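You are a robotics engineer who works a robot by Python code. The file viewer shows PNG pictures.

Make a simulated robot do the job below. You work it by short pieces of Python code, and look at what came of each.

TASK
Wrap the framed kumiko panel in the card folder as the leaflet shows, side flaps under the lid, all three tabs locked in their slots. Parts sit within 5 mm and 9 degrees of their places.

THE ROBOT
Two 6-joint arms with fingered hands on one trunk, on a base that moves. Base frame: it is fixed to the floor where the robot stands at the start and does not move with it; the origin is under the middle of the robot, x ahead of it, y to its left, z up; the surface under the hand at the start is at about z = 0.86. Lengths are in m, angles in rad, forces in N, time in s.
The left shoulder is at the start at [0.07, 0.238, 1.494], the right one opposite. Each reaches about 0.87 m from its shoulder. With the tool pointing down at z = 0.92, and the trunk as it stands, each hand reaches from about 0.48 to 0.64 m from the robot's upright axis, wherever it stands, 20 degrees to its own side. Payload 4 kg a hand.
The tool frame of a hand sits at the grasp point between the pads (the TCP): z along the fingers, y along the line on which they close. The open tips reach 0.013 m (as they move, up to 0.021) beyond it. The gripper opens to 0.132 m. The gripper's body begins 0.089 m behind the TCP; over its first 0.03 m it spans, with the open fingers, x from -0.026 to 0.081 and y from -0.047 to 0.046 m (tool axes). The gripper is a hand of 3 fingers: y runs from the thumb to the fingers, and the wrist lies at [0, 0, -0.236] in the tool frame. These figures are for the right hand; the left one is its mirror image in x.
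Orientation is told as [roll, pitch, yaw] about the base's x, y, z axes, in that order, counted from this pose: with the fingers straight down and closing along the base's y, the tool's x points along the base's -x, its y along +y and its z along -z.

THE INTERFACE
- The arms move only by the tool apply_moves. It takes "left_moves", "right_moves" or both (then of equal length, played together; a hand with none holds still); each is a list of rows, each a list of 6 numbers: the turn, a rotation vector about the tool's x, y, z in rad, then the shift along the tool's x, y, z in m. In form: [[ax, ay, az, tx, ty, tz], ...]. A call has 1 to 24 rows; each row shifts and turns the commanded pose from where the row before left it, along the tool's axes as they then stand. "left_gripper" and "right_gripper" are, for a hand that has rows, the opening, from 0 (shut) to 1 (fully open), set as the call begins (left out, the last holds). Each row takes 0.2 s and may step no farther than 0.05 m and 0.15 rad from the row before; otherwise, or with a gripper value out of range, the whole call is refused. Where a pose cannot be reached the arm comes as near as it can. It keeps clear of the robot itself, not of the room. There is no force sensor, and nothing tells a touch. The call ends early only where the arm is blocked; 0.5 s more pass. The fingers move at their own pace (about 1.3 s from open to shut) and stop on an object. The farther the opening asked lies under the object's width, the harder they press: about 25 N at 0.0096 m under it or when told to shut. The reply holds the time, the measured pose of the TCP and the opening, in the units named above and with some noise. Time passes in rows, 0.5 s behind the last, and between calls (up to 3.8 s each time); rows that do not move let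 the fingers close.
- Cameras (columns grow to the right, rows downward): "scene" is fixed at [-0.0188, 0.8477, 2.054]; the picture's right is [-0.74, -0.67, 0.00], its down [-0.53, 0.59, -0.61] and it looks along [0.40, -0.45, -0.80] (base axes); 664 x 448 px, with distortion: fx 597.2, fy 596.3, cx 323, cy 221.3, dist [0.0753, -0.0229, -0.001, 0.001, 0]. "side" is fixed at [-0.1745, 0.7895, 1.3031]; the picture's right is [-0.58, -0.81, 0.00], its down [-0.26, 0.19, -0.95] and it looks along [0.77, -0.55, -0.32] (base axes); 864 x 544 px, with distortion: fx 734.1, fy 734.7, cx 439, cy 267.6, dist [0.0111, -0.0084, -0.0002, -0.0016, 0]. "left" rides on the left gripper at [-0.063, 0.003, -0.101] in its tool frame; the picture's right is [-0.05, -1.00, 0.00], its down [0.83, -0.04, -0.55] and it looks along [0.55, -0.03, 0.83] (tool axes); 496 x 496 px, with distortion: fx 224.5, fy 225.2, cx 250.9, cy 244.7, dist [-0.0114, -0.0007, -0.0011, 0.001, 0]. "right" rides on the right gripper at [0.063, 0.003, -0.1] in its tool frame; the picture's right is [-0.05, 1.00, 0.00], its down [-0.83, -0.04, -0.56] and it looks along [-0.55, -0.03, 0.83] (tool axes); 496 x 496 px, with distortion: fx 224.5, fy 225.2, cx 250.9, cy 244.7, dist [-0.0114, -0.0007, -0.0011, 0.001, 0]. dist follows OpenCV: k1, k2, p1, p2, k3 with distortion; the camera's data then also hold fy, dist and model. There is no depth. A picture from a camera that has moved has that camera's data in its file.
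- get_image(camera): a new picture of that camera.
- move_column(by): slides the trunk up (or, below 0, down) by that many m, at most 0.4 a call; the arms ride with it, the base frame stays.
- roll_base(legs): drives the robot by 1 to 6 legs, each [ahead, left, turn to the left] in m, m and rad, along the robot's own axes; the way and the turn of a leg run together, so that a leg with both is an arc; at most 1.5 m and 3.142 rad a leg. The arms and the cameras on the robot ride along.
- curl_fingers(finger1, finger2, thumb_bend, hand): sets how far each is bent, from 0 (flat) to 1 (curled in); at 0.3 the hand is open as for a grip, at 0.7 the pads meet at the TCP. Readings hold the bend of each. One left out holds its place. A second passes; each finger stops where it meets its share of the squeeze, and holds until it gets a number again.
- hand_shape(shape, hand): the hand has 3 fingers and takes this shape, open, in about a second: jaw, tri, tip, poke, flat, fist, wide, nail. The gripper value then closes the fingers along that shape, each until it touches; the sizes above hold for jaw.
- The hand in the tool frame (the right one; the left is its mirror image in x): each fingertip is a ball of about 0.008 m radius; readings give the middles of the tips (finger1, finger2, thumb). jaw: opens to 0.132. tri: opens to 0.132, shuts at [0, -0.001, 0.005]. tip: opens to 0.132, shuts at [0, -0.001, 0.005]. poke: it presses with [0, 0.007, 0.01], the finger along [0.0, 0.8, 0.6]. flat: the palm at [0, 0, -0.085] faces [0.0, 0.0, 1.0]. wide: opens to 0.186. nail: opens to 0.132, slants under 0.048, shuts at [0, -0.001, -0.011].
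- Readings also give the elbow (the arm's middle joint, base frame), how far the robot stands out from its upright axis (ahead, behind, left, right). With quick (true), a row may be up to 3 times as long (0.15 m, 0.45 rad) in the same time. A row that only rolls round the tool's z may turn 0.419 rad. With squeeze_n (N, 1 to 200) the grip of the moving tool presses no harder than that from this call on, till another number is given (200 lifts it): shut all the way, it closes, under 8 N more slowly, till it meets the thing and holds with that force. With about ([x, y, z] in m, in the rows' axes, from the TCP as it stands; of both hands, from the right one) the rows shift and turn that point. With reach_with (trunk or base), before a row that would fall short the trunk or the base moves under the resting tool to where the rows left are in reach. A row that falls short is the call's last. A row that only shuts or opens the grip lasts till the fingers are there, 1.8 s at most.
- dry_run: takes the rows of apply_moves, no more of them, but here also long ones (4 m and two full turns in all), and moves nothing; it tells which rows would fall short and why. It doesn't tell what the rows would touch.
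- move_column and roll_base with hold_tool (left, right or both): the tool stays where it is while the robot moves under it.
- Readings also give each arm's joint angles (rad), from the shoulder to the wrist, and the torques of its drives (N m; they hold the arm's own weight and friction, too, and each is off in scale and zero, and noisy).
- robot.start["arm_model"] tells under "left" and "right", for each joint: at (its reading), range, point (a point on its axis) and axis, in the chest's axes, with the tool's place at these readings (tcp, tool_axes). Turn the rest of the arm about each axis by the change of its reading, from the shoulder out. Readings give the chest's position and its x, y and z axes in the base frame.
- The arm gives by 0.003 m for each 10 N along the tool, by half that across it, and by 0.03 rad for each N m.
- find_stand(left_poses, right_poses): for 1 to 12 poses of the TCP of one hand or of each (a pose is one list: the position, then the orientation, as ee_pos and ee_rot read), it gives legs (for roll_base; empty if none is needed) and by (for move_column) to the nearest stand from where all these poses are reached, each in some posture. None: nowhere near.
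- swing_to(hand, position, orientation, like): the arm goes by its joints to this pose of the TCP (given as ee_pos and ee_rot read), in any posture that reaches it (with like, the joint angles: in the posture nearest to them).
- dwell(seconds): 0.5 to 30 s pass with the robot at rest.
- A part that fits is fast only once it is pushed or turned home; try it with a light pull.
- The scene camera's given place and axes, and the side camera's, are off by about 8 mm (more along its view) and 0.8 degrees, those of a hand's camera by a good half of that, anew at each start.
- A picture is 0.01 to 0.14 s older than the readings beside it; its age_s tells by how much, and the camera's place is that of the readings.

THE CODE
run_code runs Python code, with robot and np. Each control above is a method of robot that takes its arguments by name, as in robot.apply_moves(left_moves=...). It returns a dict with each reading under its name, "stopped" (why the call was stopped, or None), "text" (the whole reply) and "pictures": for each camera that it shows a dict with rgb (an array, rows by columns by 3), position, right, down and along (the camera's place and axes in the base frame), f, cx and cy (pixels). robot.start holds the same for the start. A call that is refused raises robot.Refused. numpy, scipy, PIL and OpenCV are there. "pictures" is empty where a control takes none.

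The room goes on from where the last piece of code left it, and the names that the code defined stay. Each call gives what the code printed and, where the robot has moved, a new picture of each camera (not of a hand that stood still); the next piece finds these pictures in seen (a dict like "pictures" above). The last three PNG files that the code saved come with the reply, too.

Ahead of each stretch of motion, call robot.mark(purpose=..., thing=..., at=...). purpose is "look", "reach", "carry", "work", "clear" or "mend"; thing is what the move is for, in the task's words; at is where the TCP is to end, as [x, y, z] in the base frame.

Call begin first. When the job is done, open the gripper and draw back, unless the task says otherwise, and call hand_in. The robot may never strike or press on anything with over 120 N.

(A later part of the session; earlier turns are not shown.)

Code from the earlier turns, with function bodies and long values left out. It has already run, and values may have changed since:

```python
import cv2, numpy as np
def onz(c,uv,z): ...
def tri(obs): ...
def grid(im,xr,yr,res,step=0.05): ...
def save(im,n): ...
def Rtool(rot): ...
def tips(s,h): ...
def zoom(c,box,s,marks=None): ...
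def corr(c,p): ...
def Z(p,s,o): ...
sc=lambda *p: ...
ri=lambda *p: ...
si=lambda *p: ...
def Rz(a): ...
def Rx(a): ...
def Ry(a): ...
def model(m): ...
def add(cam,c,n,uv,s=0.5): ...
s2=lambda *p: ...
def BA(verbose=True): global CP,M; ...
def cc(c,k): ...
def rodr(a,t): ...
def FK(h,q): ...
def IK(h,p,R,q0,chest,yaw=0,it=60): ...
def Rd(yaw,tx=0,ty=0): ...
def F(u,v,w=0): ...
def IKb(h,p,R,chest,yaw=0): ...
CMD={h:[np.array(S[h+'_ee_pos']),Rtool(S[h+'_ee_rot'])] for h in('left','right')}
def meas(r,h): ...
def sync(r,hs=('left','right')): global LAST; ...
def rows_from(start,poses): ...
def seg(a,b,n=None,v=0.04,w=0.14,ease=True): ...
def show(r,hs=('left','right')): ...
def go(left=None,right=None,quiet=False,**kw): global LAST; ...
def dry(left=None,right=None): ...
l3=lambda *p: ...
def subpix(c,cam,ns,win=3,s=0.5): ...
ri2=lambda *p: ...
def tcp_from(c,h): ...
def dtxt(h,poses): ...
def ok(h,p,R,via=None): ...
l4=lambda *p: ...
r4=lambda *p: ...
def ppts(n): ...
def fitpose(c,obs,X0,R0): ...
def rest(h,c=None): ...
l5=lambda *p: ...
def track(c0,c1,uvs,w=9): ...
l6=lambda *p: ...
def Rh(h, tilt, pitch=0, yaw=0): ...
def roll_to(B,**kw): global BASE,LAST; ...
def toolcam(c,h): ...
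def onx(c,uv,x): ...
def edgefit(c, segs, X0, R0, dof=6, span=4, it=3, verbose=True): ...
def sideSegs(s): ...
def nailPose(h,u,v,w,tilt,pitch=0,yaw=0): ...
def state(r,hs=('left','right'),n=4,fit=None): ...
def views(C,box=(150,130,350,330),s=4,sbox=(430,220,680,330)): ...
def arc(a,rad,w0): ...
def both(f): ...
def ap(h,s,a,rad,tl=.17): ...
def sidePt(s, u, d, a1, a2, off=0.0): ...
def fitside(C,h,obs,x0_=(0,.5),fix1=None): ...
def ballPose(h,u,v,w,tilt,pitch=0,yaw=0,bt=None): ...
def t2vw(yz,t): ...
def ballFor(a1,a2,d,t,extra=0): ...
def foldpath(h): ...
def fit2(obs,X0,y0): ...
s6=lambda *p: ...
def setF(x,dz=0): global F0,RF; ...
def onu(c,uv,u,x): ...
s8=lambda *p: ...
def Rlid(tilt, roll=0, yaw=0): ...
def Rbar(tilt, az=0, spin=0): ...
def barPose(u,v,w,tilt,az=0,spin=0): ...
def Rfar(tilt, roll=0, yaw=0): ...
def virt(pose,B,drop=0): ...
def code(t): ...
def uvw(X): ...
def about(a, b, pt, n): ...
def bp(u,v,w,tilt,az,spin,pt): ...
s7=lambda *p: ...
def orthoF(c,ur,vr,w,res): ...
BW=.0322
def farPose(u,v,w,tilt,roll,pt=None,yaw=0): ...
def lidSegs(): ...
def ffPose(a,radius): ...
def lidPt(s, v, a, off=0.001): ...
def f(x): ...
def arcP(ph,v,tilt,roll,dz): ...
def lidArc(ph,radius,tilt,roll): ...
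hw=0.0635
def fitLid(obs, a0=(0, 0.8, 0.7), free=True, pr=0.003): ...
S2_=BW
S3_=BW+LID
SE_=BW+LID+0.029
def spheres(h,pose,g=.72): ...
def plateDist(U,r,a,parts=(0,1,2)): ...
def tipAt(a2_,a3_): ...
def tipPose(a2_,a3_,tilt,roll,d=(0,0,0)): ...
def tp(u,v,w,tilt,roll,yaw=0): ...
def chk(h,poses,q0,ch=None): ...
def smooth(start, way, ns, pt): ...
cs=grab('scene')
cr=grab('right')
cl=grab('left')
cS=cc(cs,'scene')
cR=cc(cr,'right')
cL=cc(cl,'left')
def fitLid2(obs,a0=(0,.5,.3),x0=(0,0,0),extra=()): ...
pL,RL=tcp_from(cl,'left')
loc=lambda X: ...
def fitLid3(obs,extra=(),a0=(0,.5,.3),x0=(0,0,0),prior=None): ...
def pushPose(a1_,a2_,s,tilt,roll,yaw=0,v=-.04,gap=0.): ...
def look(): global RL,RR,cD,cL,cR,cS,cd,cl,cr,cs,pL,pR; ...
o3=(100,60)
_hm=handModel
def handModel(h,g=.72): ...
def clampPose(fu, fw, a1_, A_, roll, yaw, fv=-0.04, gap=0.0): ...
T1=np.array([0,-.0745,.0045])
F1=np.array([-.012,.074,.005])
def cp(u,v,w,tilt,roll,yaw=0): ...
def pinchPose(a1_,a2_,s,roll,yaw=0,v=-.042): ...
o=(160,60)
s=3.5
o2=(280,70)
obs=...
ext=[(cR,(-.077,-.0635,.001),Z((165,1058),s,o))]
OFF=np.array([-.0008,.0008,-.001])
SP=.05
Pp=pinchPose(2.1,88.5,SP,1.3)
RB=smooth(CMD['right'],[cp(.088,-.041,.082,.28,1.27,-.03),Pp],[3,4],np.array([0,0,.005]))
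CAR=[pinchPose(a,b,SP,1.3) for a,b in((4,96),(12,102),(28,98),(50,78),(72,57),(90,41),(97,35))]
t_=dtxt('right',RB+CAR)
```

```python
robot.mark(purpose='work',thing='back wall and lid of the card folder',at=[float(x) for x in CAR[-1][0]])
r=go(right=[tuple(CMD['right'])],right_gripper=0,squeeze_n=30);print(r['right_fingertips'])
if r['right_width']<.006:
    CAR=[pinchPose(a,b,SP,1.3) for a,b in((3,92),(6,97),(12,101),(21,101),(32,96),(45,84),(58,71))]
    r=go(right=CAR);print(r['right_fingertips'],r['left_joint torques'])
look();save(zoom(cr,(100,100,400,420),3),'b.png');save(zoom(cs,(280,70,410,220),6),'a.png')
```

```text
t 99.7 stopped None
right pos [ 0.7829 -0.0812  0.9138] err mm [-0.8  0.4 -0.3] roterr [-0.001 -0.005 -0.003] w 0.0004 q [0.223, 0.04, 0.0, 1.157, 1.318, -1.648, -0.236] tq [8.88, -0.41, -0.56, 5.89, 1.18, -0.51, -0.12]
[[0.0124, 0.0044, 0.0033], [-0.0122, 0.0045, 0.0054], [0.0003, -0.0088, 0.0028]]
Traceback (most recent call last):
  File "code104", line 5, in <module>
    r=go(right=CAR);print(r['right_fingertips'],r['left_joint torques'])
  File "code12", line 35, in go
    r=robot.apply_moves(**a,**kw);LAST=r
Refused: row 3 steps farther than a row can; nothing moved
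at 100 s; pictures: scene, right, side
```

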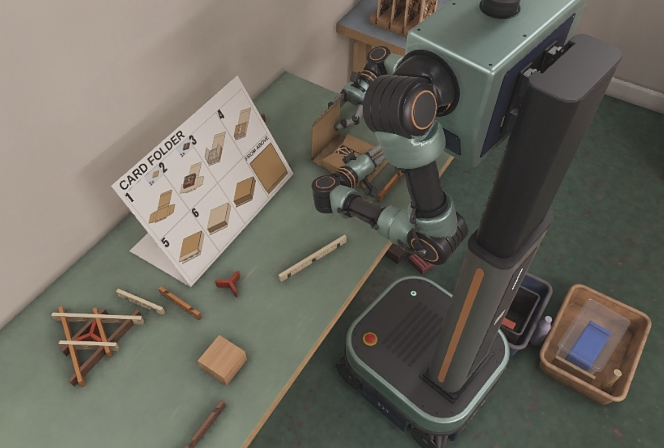

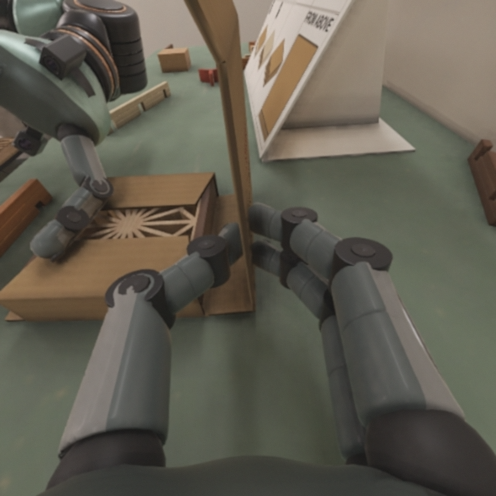

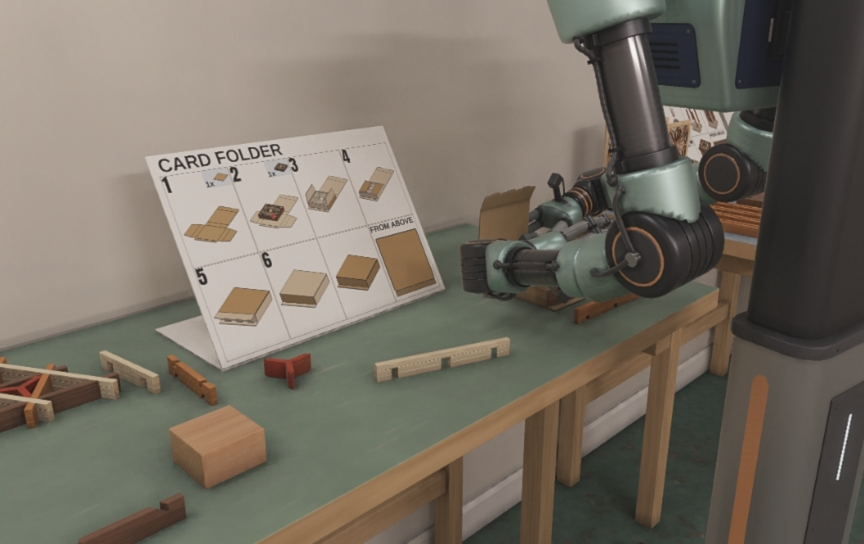

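```python
PQ=np.array([0,-.001,.005])
def pinchPose(a1_,a2_,s,roll,yaw=0,v=-.042):
    a=np.radians([a1_,a2_,0]);P_=lidPt(BW+s,0,a,0)+OFF;return farPose(P_[0],v,P_[2],np.pi/2-a[0]-a[1],roll,pt=PQ,yaw=yaw)
CAR=[pinchPose(a,b,SP,1.3) for a,b in((3,92),(6,96),(11,99),(18,100),(28,97),(40,88),(52,77),(60,69))]
print(np.linalg.norm(np.array(rows_from(CMD['right'],CAR))[:,:3],axis=1).round(3))
robot.mark(purpose='work',thing='back wall and lid of the card folder',at=[float(x) for x in CAR[-1][0]])
r=go(right=CAR);print(r['right_fingertips'],r['left_joint torques'])
look();save(zoom(cr,(100,100,400,420),3),'b.png');save(zoom(cs,(280,70,410,220),6),'a.png')
```

```text
[0.077 0.122 0.14  0.14  0.122 0.052 0.017 0.   ]
t 101.7 stopped None
right pos [ 0.7378 -0.0859  0.9295] err mm [ 0.8  1.6 -0.5] roterr [-0.002 -0.008 -0.001] w 0.0001 q [-0.054, 0.08, 0.0, 1.489, 1.447, -1.503, -0.831] tq [7.48, -0.23, -0.48, 6.6, 2.27, -0.74, -0.15]
[[0.0124, 0.0044, 0.0033], [-0.0115, 0.0036, 0.0053], [-0.0002, -0.0096, 0.003]] [-1.37, 0.73, -1.07, -1.37, -2.23, 1.27, 0.4]
R tip [ 0.0066 -0.0425  0.0313] L tip [-0.0388 -0.0286  0.0393] L pip [-0.0311  0.0282  0.0399]
at 102 s; pictures: scene, right, side, b.png, a.png
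```

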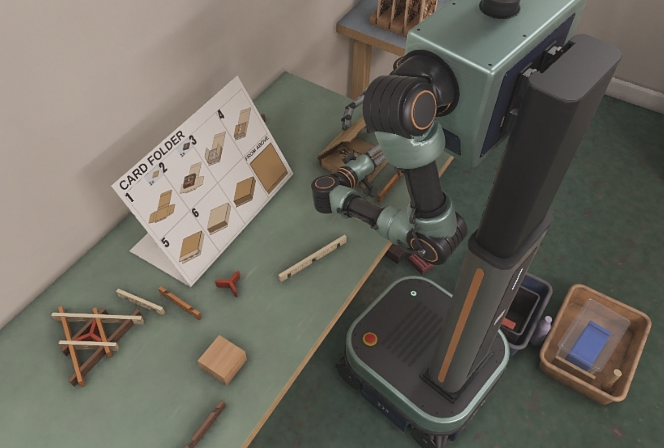

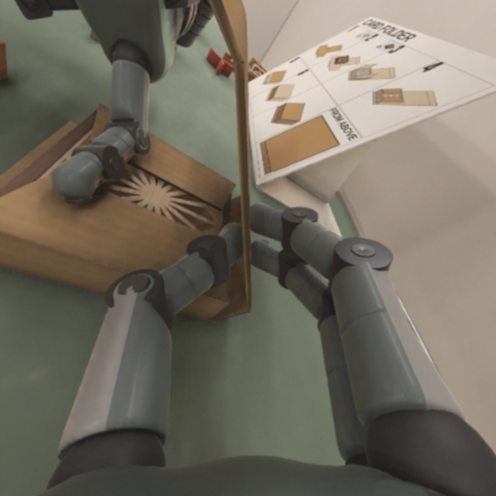

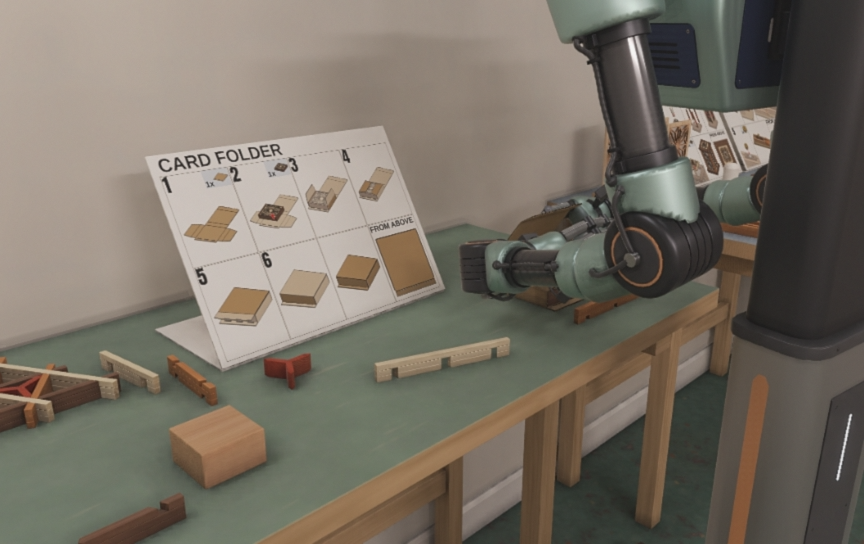

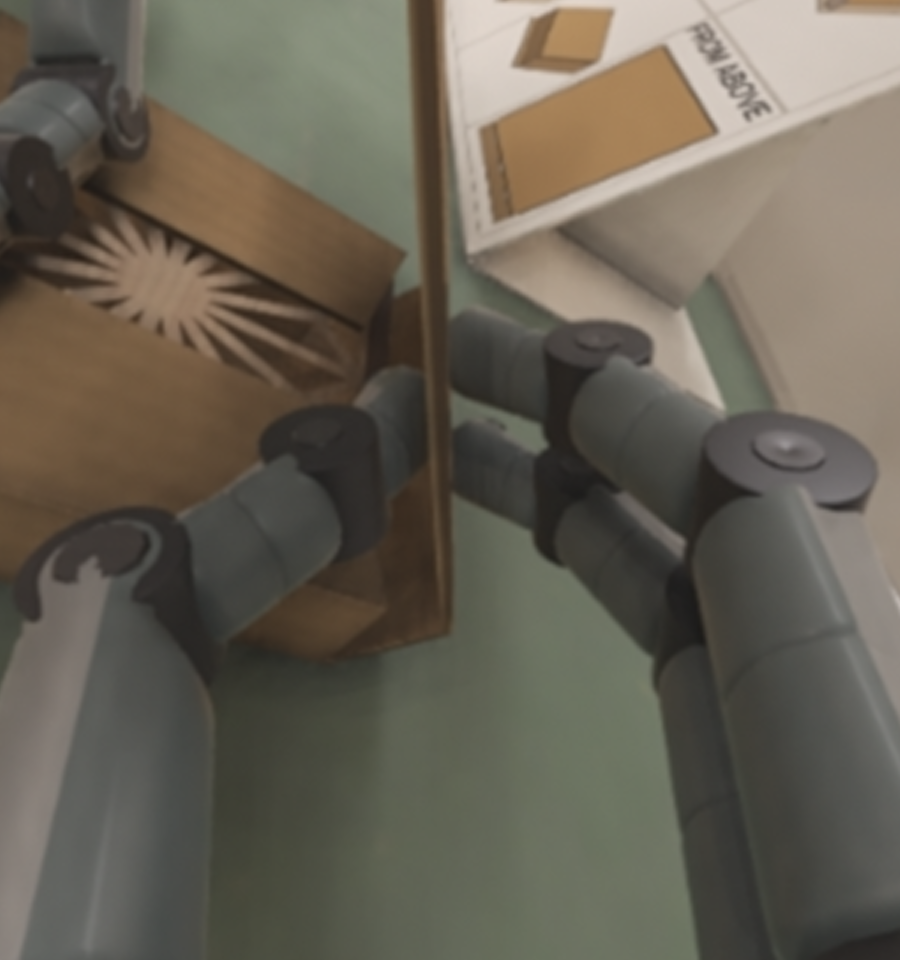

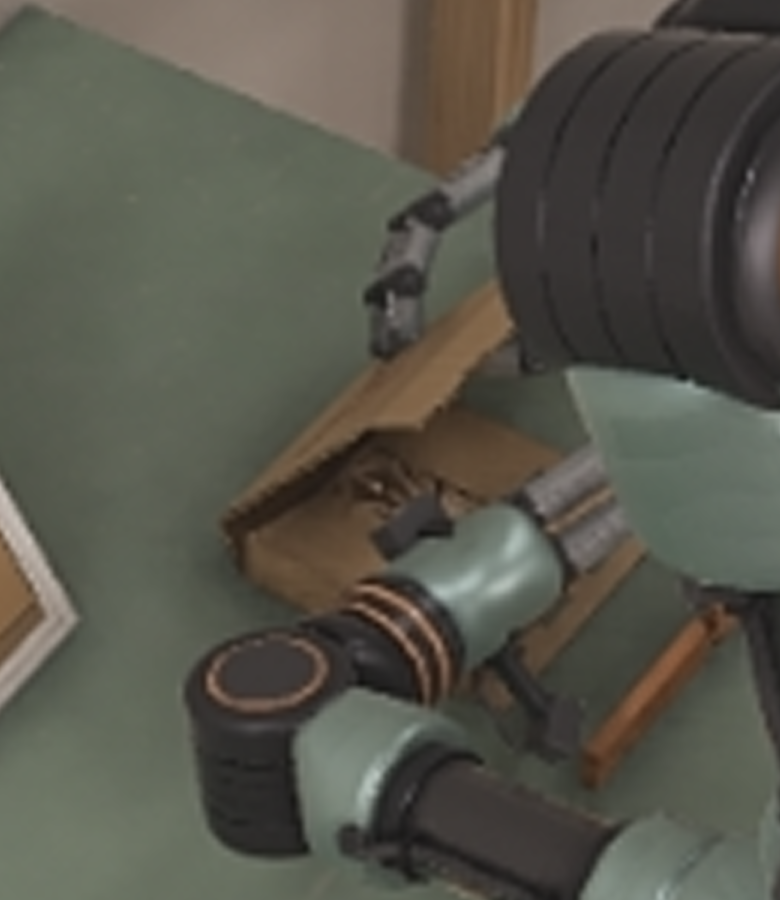

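```python
CAR=[pinchPose(a,b,SP,1.3) for a,b in((68,61),(79,50),(89,40),(95,34))]
t_=dtxt('right',CAR);print(t_)
UL,rl=spheres('left',(pL,RL));print(plateDist(UL,rl,np.radians([95,34,24])).min())
robot.mark(purpose='work',thing='back wall and lid of the card folder',at=[float(x) for x in CAR[-1][0]])
r=go(right=CAR);print(r['right_fingertips'],r['left_joint torques'])
look();save(zoom(cr,(0,0,400,420),2.4),'b.png');save(zoom(cs,(280,70,410,220),6),'a.png');save(zoom(cl,(100,60,496,456),2.4),'c.png')
```

```text
every row is in reach
right fingertips at the last pose, as now bent (base frame): [[0.715, -0.083, 0.946], [0.729, -0.087, 0.927], [0.711, -0.088, 0.927]]
0.02319903920268398
t 102.8 stopped None
right pos [ 0.721  -0.0891  0.9326] err mm [ 2.8  0.8 -1.6] roterr [-0.002 -0.009 -0.002] w 0.0 q [-0.113, 0.091, 0.0, 1.56, 1.457, -1.496, -0.822] tq [5.34, -1.02, -0.68, 6.67, 2.88, -2.17, -0.13]
[[0.0124, 0.0044, 0.0033], [-0.0115, 0.0036, 0.0053], [0.0005, -0.0089, 0.0028]] [-1.42, 0.68, -1.07, -0.95, -2.3, 2.04, 0.38]
R tip [-0.0108 -0.0441  0.0345] L tip [-0.038  -0.0278  0.0387] L pip [-0.0303  0.029   0.0395]
at 103 s; pictures: scene, right, side, b.png, a.png, c.png
```

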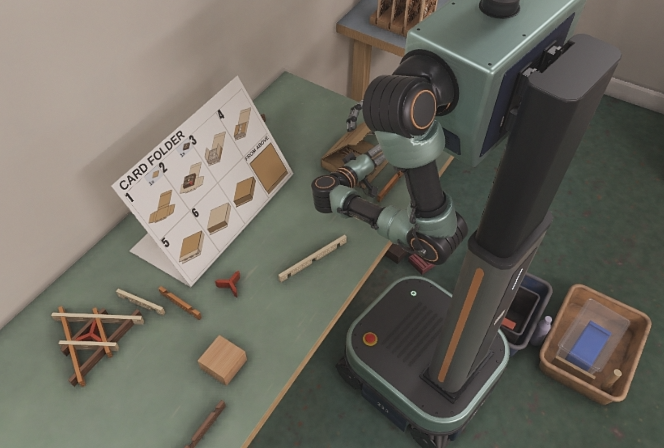

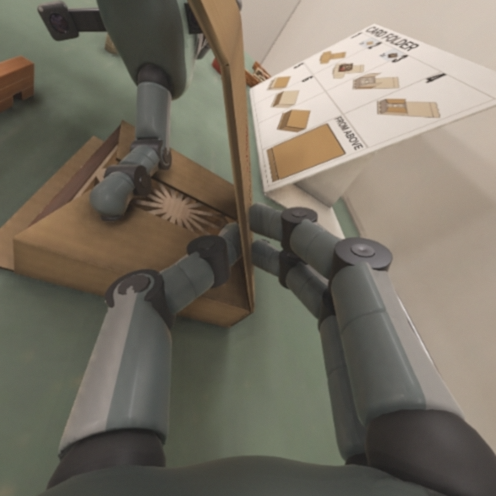

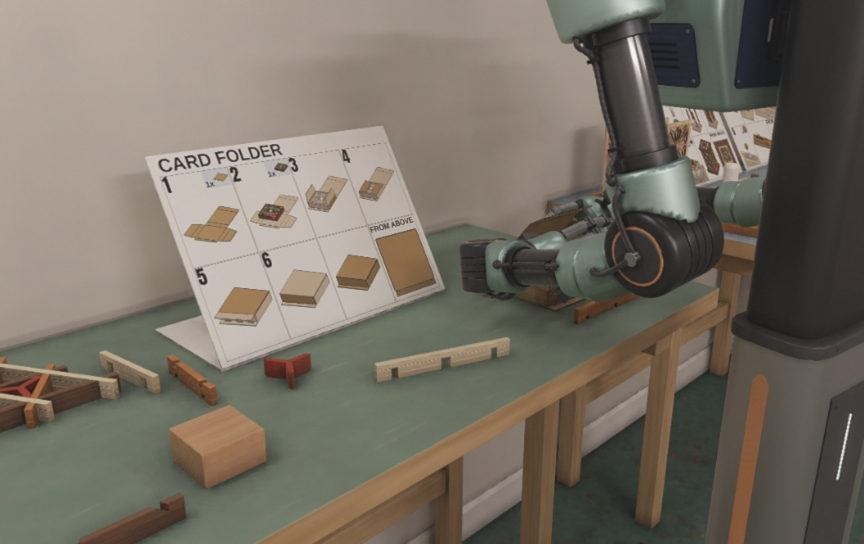

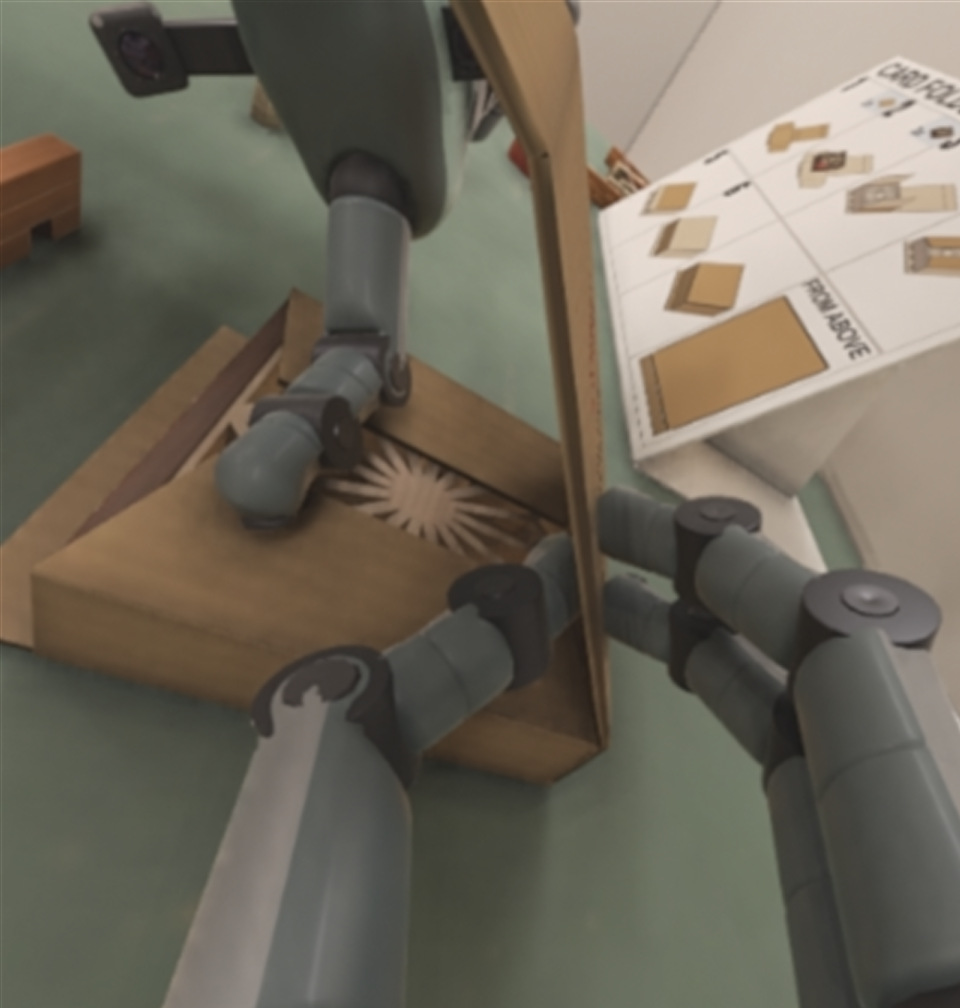

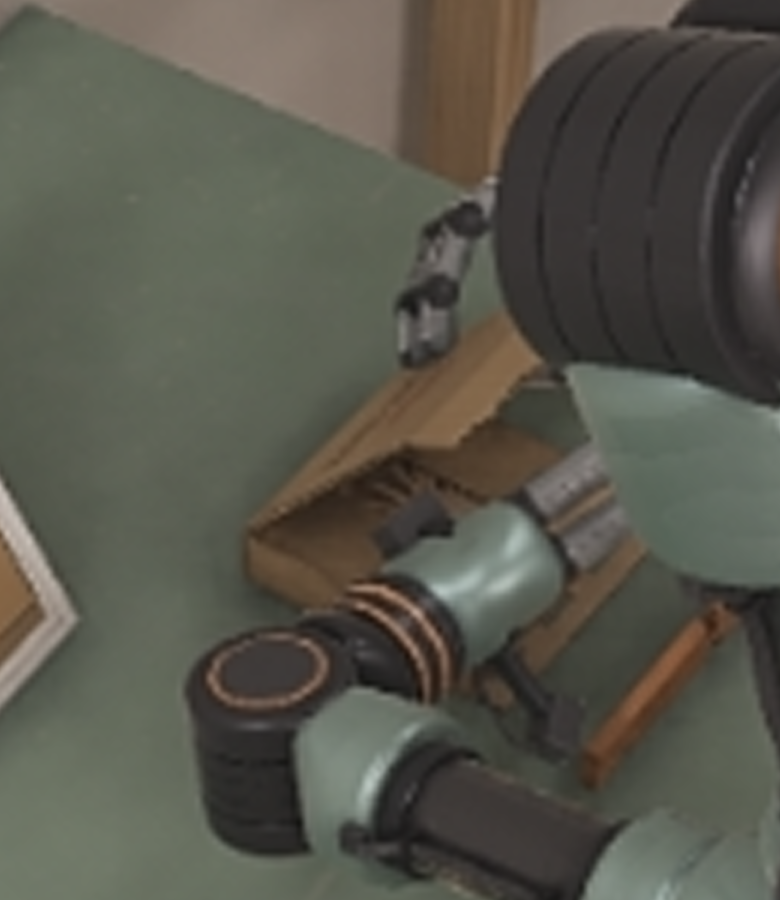

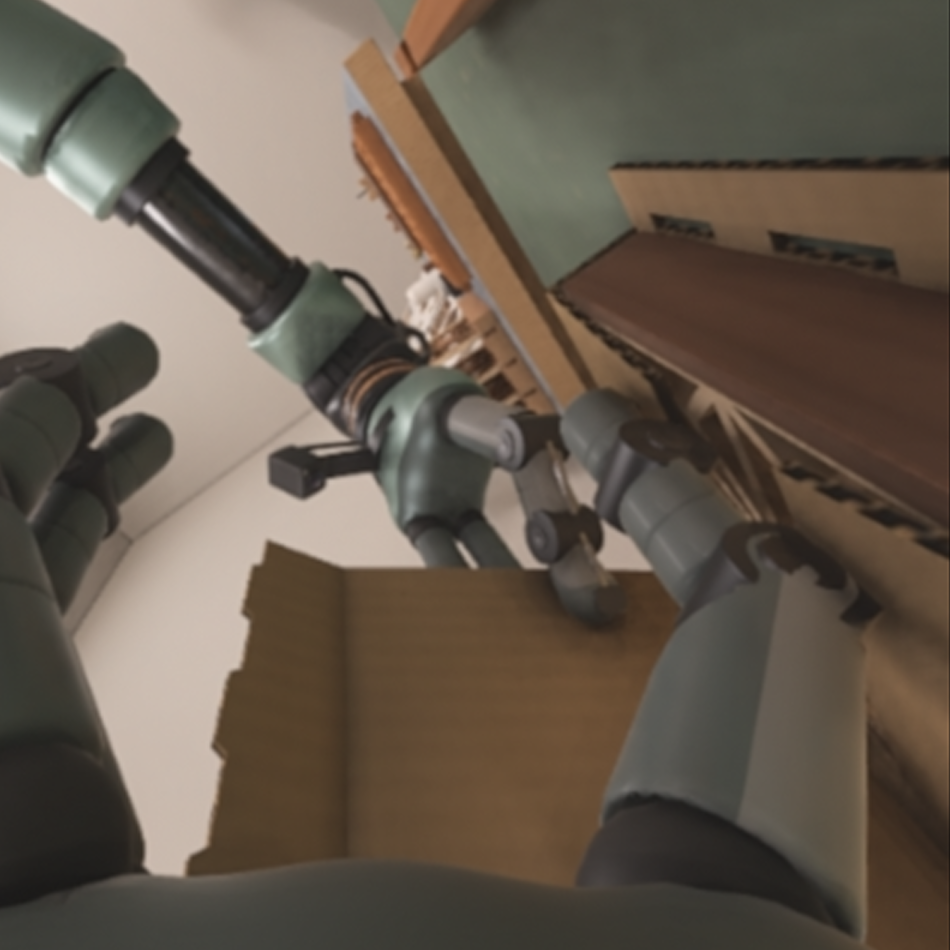

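```python
T80=np.array([0,-.0605,.005]);F80=np.array([-.012,.0605,.005])
_hm2=handModel
def handModel(h,g=.72):
    if not(.75<g<.85): return _hm2(h,g)
    S=_hm(h,.72).copy();S[:63]=(S[:63]+_hm2(h,.88)[:63])/2;return S
def clampPose(fu,fw,a1_,A_,roll,yaw,fv=-.022,gap=0.):
    B2_=lidPt(BW,0,np.radians([a1_,0,0]),0)+OFF;n=np.array([np.sin(np.radians(A_)),0,-np.cos(np.radians(A_))])
    def g(t):
        P_=farPose(fu,fv,fw,t,roll,pt=F80,yaw=yaw);return (uvw(P_[0]+P_[1]@T80)-B2_)@n-.0095-gap
    from scipy.optimize import brentq
    t=brentq(g,np.radians(180-A_)-.6,np.radians(180-A_)+.5);P_=farPose(fu,fv,fw,t,roll,pt=F80,yaw=yaw)
    th=uvw(P_[0]+P_[1]@T80);return P_,t,th,(th-B2_)@np.array([np.cos(np.radians(A_)),0,np.sin(np.radians(A_))])
C0=np.array([0,0,.005]);print(uvw(CMD['right'][0]+CMD['right'][1]@C0))
R1=smooth(CMD['right'],[cp(.036,-.043,.076,-.68,1.3),cp(.043,-.088,.086,-.45,1.3)],[2,3],C0)
Pa,t,th,s_=clampPose(.106,.031,60,131,1.22,-.1,fv=-.03,gap=.009);print(t,th,s_,uvw(Pa[0]+Pa[1]@C0))
R2=smooth(R1[-1],[cp(.062,-.091,.089,.2,1.27,-.04),cp(.068,-.082,.084,.5,1.24,-.08),Pa],[5,3,3],C0)
for P_ in R2:
    U,r_=spheres('right',P_,.8);print(U[20].round(3),U[62].round(3),['%.1f'%(1e3*plateDist(U,r_,np.radians(a)).min()) for a in([60,71,24],[55,66,24],[65,76,24])],'low %.3f'%(U[:,2]-r_).min())
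R3=[]
for fu,fw,a1_,A_ in((.097,.025,60,132),(.089,.0215,65,135),(.083,.0215,74,138)):
    P_,t,th,s_=clampPose(fu,fw,a1_,A_,1.22,-.1,fv=-.025);R3.append(P_);print(round(t,3),th.round(4),round(s_,4))
rows=np.array(rows_from(CMD['right'],R1+R2+R3));print(np.linalg.norm(rows[:,:3],axis=1).round(3),np.linalg.norm(rows[:,3:],axis=1).round(3))
print(dtxt('right',R1+R2+R3))
```

```text
[ 0.0292 -0.042   0.0716]
0.723697203623193 [ 0.0236 -0.0176  0.1196] 0.1053954168158517 [ 0.0687 -0.0221  0.0795]
[-0.01  -0.089  0.069] [ 0.109 -0.093  0.095] ['38.1', '52.2', '25.4'] low 0.061
[-0.007 -0.089  0.078] [ 0.114 -0.094  0.087] ['32.1', '46.3', '20.8'] low 0.070
[-0.004 -0.089  0.087] [ 0.117 -0.095  0.08 ] ['26.5', '40.4', '17.9'] low 0.071
[-0.001 -0.089  0.094] [ 0.119 -0.096  0.073] ['21.9', '34.8', '17.2'] low 0.064
[ 0.003 -0.089  0.101] [ 0.119 -0.097  0.066] ['18.5', '29.5', '18.6'] low 0.057
[ 0.007 -0.087  0.107] [ 0.118 -0.097  0.059] ['15.4', '23.9', '20.2'] low 0.050
[ 0.011 -0.084  0.11 ] [ 0.117 -0.095  0.052] ['11.6', '17.2', '20.8'] low 0.043
[ 0.015 -0.078  0.113] [ 0.115 -0.09   0.045] ['7.9', '10.1', '21.4'] low 0.037
[ 0.018 -0.066  0.116] [ 0.112 -0.079  0.04 ] ['3.1', '-0.9', '21.6'] low 0.031
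[ 0.021 -0.045  0.118] [ 0.109 -0.057  0.035] ['6.3', '-9.5', '24.2'] low 0.027
[ 0.024 -0.018  0.12 ] [ 0.106 -0.03   0.031] ['9.1', '-9.4', '20.3'] low 0.023
0.723 [ 0.0145 -0.0126  0.1135] 0.1066
0.737 [ 0.0078 -0.0127  0.1111] 0.1064
0.709 [-0.0007 -0.0125  0.1088] 0.1058
[0.    0.    0.033 0.083 0.114 0.145 0.138 0.13  0.123 0.116 0.109 0.102 0.092 0.083 0.075 0.067 0.001 0.014 0.028] [0.004 0.004 0.008 0.017 0.022 0.005 0.005 0.004 0.003 0.003 0.003 0.004 0.005 0.012 0.021 0.027 0.012 0.008 0.007]
every row is in reach
right fingertips at the last pose, as now bent (base frame): [[0.742, -0.055, 0.937], [0.727, -0.063, 0.92], [0.725, -0.061, 0.938]]
at 103 s; pictures: scene, side
```

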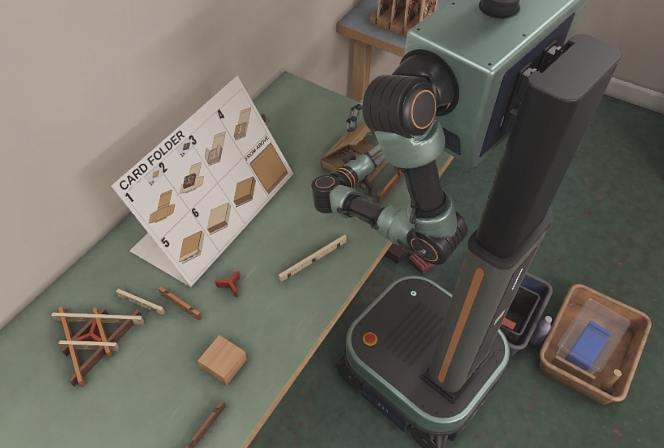

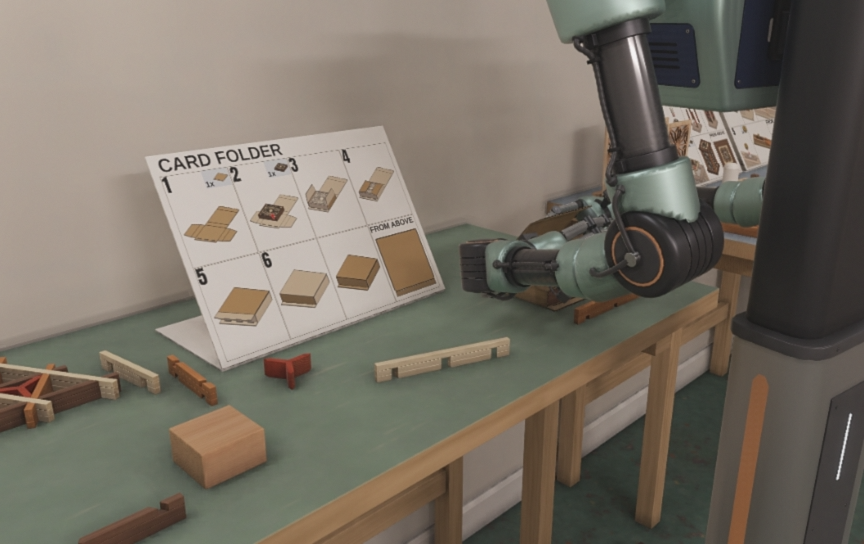

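```python
robot.mark(purpose='reach',thing='lid of the card folder',at=[float(x) for x in Pa[0]])
r=go(right=R1,right_gripper=.17);print(r['right_fingertips'])
look();save(zoom(cr,(0,0,400,420),2.4),'b.png');save(zoom(cs,(280,70,410,220),6),'a.png');save(zoom(cl,(100,60,496,456),2.4),'c.png')
```

```text
t 105.0 stopped None
right pos [ 0.737  -0.1336  0.9478] err mm [-1.   0.2 -1. ] roterr [-0.004 -0.001  0.004] w 0.0225 q [-0.031, 0.208, 0.0, 1.531, 1.532, -1.571, -0.538] tq [7.14, 0.52, -0.5, 5.96, 1.26, -0.2, -0.11]
[[0.0122, 0.0194, 0.0056], [-0.0125, 0.0189, 0.004], [-0.0003, -0.0209, 0.0041]]
R tip [-0.0077 -0.0888  0.062 ] L tip [-0.039  -0.0289  0.0396] L pip [-0.0313  0.0279  0.0403]
at 105 s; pictures: scene, right, side, b.png, a.png, c.png
```

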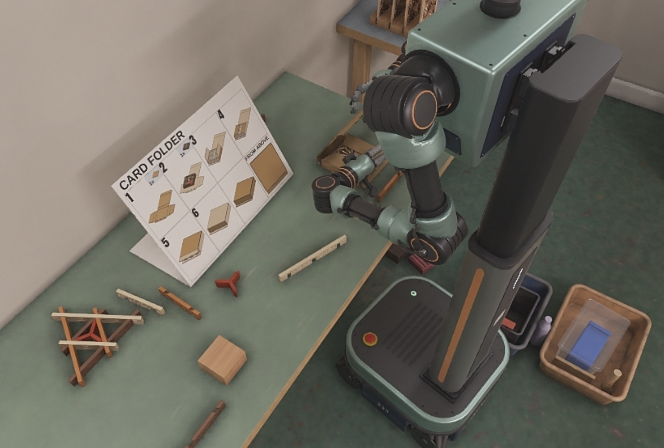

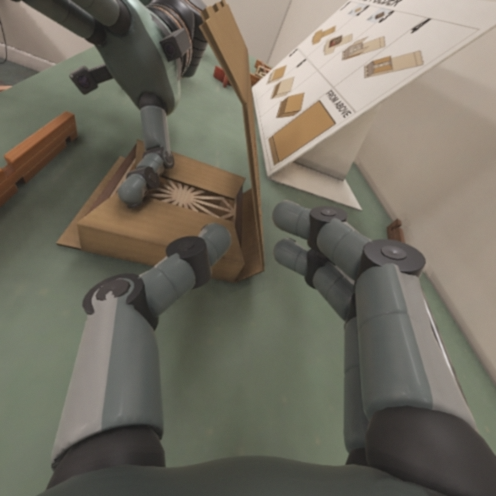

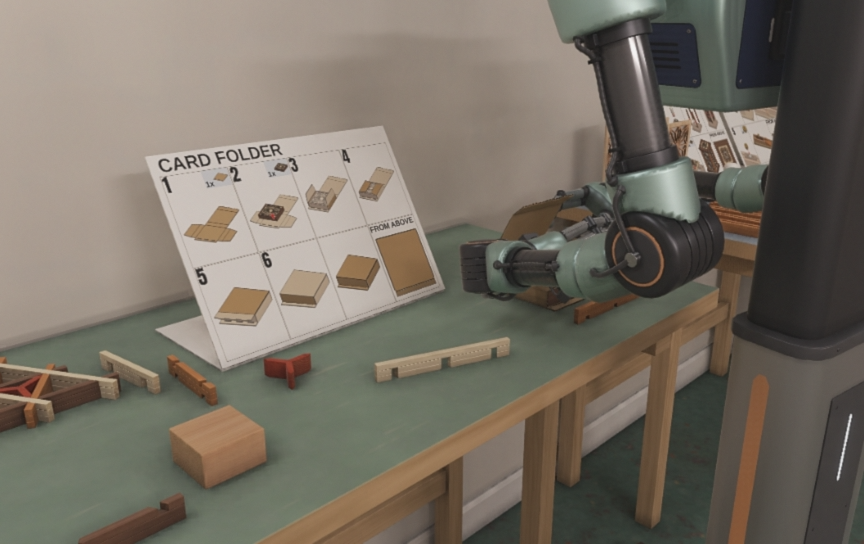

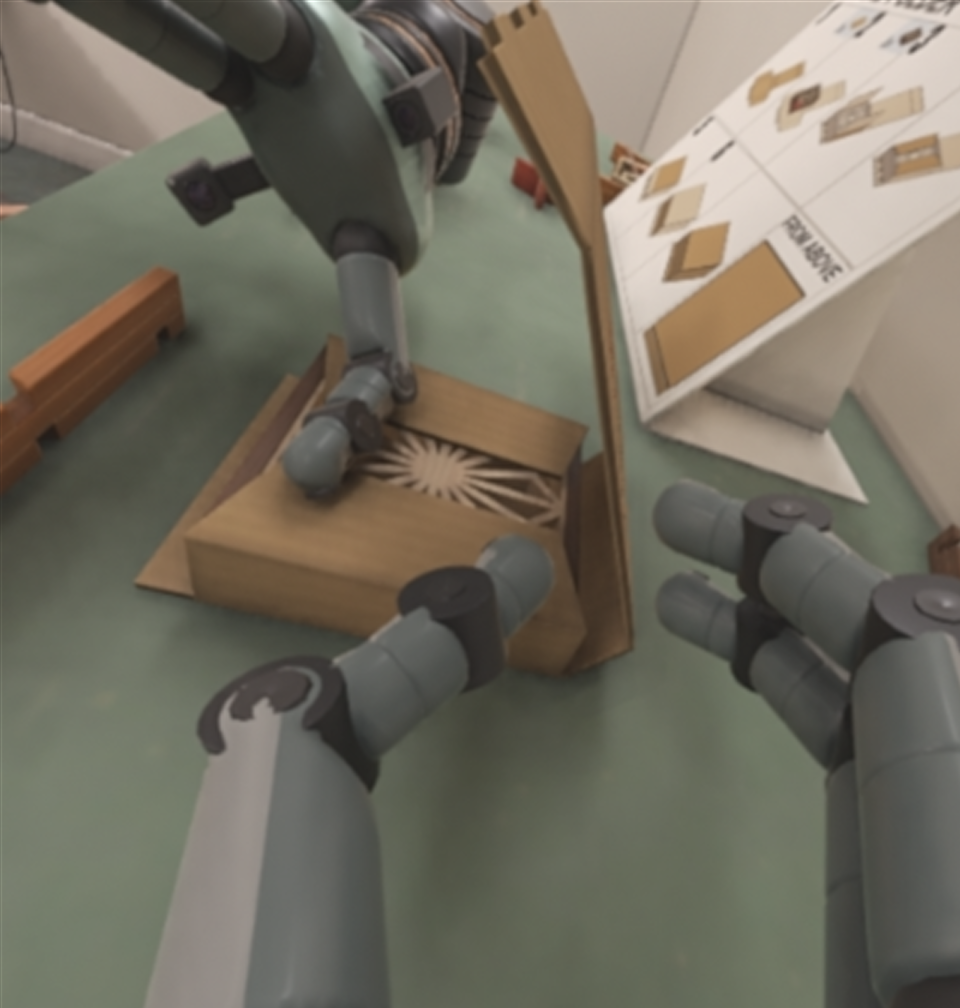

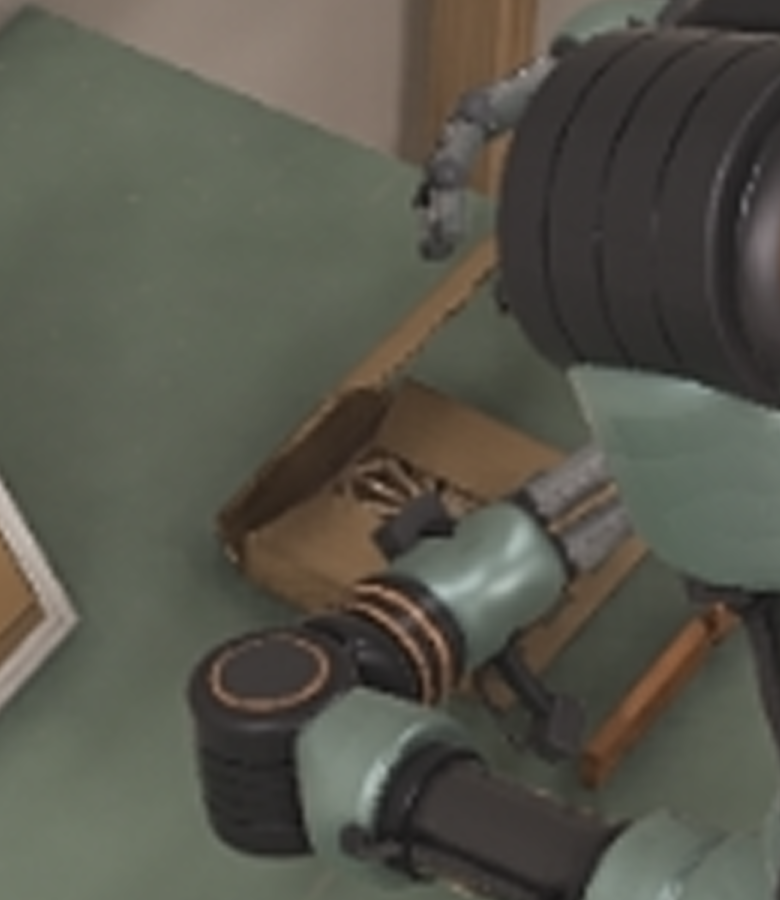

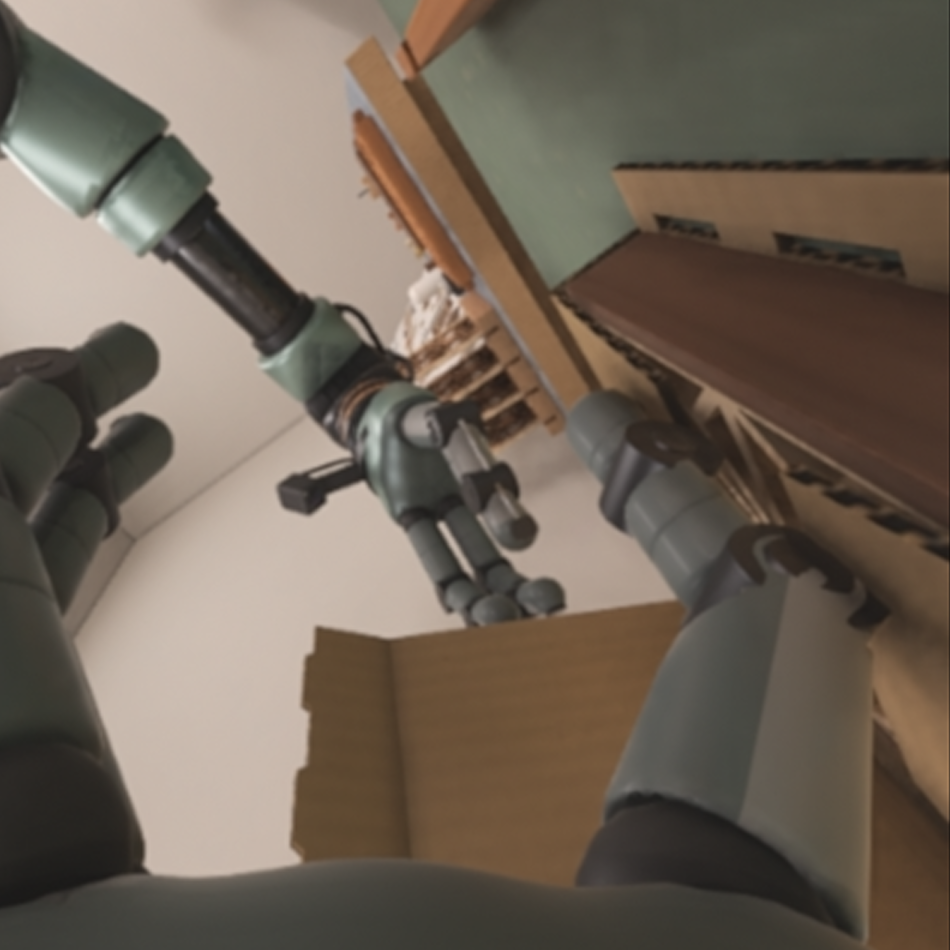

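```python
o=(0,0);s=2.4
obs=[(cR,S2_,-hw,-.001,Z((634,648),s,o)),(cR,S3_,-hw,0,Z((586,250),s,o)),(cR,SE_,-hw,0,Z((482,60),s,o)),(cR,S3_,hw,-.001,Z((594,118),s,o)),(cR,0,-hw,-.001,Z((566,674),s,o)),
(cL,S3_,-hw,.001,Z((388,640),2.4,o3)),(cL,SE_,-hw,.001,Z((316,626),2.4,o3)),(cS,S2_,hw,0,Z((219,527),6,o2))]
ext=[(cR,(-.077,-.0635,.001),Z((135,583),s,o)),(cR,(-.077,.0635,.002),Z((288,374),s,o)),(cL,(-.077,-.0635,.002),Z((613,170),2.4,o3)),(cL,(-.0658,-.012,.002),Z((774,232),2.4,o3)),(cL,(-.0658,.012,.002),Z((898,250),2.4,o3))]
x=fitLid3(obs,ext,(1,1.2,.4))
for nm,uv in(('stick left end rear bottom',(186,330)),('rear bottom mid',(60,440)),('rear bottom',(0,492))):
    print(nm,uvw(onz(cR,Z(uv,s,o),M['zt']-.001)[0]))
print('top rear left',uvw(onz(cR,Z((180,277),s,o),M['zt']+.024)[0]),uvw(onz(cR,Z((20,392),s,o),M['zt']+.024)[0]))
print('side wall top corners',uvw(tri([(cR,Z((187,537),s,o)),(cL,Z((553,291),2.4,o3))])[0]))
```

```text
ang [55.1 64.5 24.1] du,dv,dz mm [ 0.   1.  -0.4] yaw -0.1 res [ 2.2  0.6  0.4 -0.8 -0.4 -1.1 -0.2 -0.6 -0.   0.7  2.5 -0.7  2.1 -0.8 -1.4 -1.3 -0.7  0.  -0.6 -0.5 -0.1  0.8 -0.2 -0.5  1.  -0.4]
stick left end rear bottom [-0.1226  0.0755 -0.001 ]
rear bottom mid [-0.1241 -0.0106 -0.001 ]
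rear bottom [-0.1248 -0.0388 -0.001 ]
top rear left [-0.121   0.0741  0.024 ] [-0.1232 -0.0191  0.024 ]
side wall top corners [-0.0599 -0.0614  0.0277]
at 105 s; pictures: none, as the robot has not moved
```

```python
OFF=np.array([-.0003,.001,-.0007])
def thumbPose(a1_,A_,s,tilt,roll,yaw,v,gap=0.):
    a=np.radians([a1_,A_-a1_,0]);n=np.array([np.sin(np.radians(A_)),0,-np.cos(np.radians(A_))])
    P_=lidPt(BW+s,0,a,0)+OFF+n*(.0095+gap);return farPose(P_[0],v,P_[2],tilt,roll,pt=T80,yaw=yaw)
Pa=thumbPose(55,119.6,.106,.52,1.23,-.08,-.035,.009)
Pb=thumbPose(55,119.6,.106,.3,1.26,-.05,-.082,.011)
R2=smooth(CMD['right'],[Pb,Pa,thumbPose(59,127,.107,.66,1.22,-.09,-.016),clampPose(.089,.0225,65,134,1.22,-.1,fv=-.025)[0],clampPose(.083,.0215,74,138,1.22,-.1,fv=-.025)[0]],[7,3,2,2,1],C0)
for P_ in R2:
    U,r_=spheres('right',P_,.8);print(U[20].round(3),U[62].round(3),['%.1f'%(1e3*plateDist(U,r_,np.radians(a)).min()) for a in([55,64.5,24],[53,62,24])],'low %.3f'%(U[:,2]-r_).min())
rows=np.array(rows_from(CMD['right'],R2));print(np.linalg.norm(rows[:,:3],axis=1).round(3),np.linalg.norm(rows[:,3:],axis=1).round(3))
UL,rl=spheres('left',(pL,RL));print([ (a,round(plateDist(UL,rl,np.radians(a)).min(),4)) for a in([74,64,24],[76,65,24],[80,63,24],[80,66,24],[84,65,24],[88,63,24],[90,65,24])])
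t_=dtxt('right',R2);print(t_)
```

```text
[ 0.002 -0.09   0.075] [ 0.12  -0.094  0.102] ['43.7', '49.6'] low 0.067
[ 0.014 -0.091  0.088] [ 0.135 -0.096  0.101] ['30.7', '36.2'] low 0.080
[ 0.024 -0.091  0.1  ] [ 0.146 -0.096  0.099] ['22.0', '26.1'] low 0.090
[ 0.033 -0.09   0.109] [ 0.153 -0.096  0.096] ['17.8', '19.6'] low 0.087
[ 0.039 -0.088  0.117] [ 0.158 -0.096  0.091] ['17.2', '16.1'] low 0.083
[ 0.044 -0.086  0.124] [ 0.16  -0.094  0.087] ['18.2', '14.6'] low 0.079
[ 0.047 -0.082  0.129] [ 0.159 -0.092  0.082] ['19.1', '13.5'] low 0.074
[ 0.048 -0.071  0.131] [ 0.156 -0.081  0.076] ['14.7', '6.6'] low 0.068
[ 0.048 -0.052  0.13 ] [ 0.151 -0.063  0.068] ['12.1', '3.1'] low 0.059
[ 0.045 -0.035  0.128] [ 0.144 -0.047  0.058] ['8.9', '-0.0'] low 0.050
[ 0.036 -0.024  0.124] [ 0.129 -0.036  0.047] ['-1.7', '-9.6'] low 0.038
[ 0.023 -0.016  0.119] [ 0.111 -0.029  0.036] ['-10.2', '-6.1'] low 0.028
[ 0.016 -0.015  0.116] [ 0.099 -0.027  0.028] ['-8.8', '0.4'] low 0.020
[ 0.009 -0.013  0.113] [ 0.089 -0.025  0.023] ['-2.9', '-2.2'] low 0.014
[-0.    -0.013  0.109] [ 0.083 -0.025  0.022] ['-5.5', '-6.5'] low 0.013
[0.127 0.12  0.114 0.107 0.101 0.095 0.089 0.08  0.072 0.07  0.074 0.066 0.06  0.032 0.038] [0.018 0.015 0.012 0.009 0.007 0.005 0.003 0.011 0.02  0.018 0.019 0.018 0.011 0.009 0.008]
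[([74, 64, 24], np.float64(0.0083)), ([76, 65, 24], np.float64(0.0045)), ([80, 63, 24], np.float64(0.0057)), ([80, 66, 24], np.float64(0.0049)), ([84, 65, 24], np.float64(0.0055)), ([88, 63, 24], np.float64(0.0058)), ([90, 65, 24], np.float64(0.0058))]
every row is in reach
right fingertips at the last pose, as now bent (base frame): [[0.752, -0.053, 0.927], [0.738, -0.062, 0.91], [0.716, -0.06, 0.945]]
at 105 s; pictures: scene, side
```

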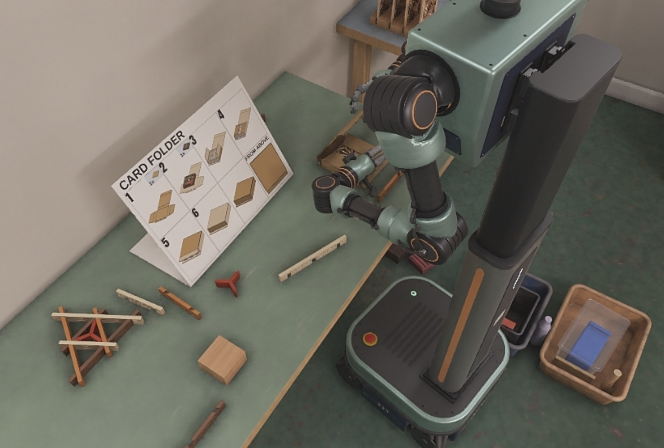

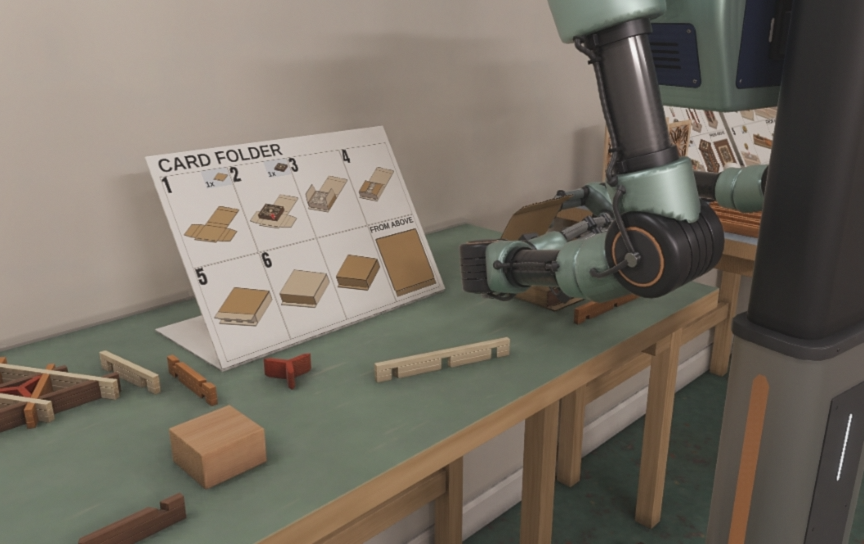

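```python
robot.mark(purpose='work',thing='lid of the card folder',at=[float(x) for x in R2[-1][0]])
r=go(right=R2,right_gripper=.8);print(r['right_fingertips'])
look();save(zoom(cr,(0,60,440,400),2.2),'b.png');save(zoom(cs,(290,80,410,220),6),'a.png');save(zoom(cl,(0,60,496,496),2),'c.png')
```

```text
t 108.5 stopped None
right pos [ 0.7327 -0.0629  0.9312] err mm [ 0.2  0.  -1.3] roterr [-0.005 -0.     0.003] w 0.1056 q [0.145, -0.01, 0.0, 1.311, 1.257, -1.789, 0.562] tq [9.01, -1.37, -0.56, 5.09, 1.39, -0.4, -0.29]
[[0.0123, 0.06, 0.0049], [-0.0129, 0.0597, 0.0061], [0.0008, -0.0617, 0.004]]
R tip [ 0.0037 -0.0136  0.1044] L tip [-0.0386 -0.0285  0.0392] L pip [-0.0309  0.0283  0.0398]
at 108 s; pictures: scene, right, side, b.png, a.png, c.png
```

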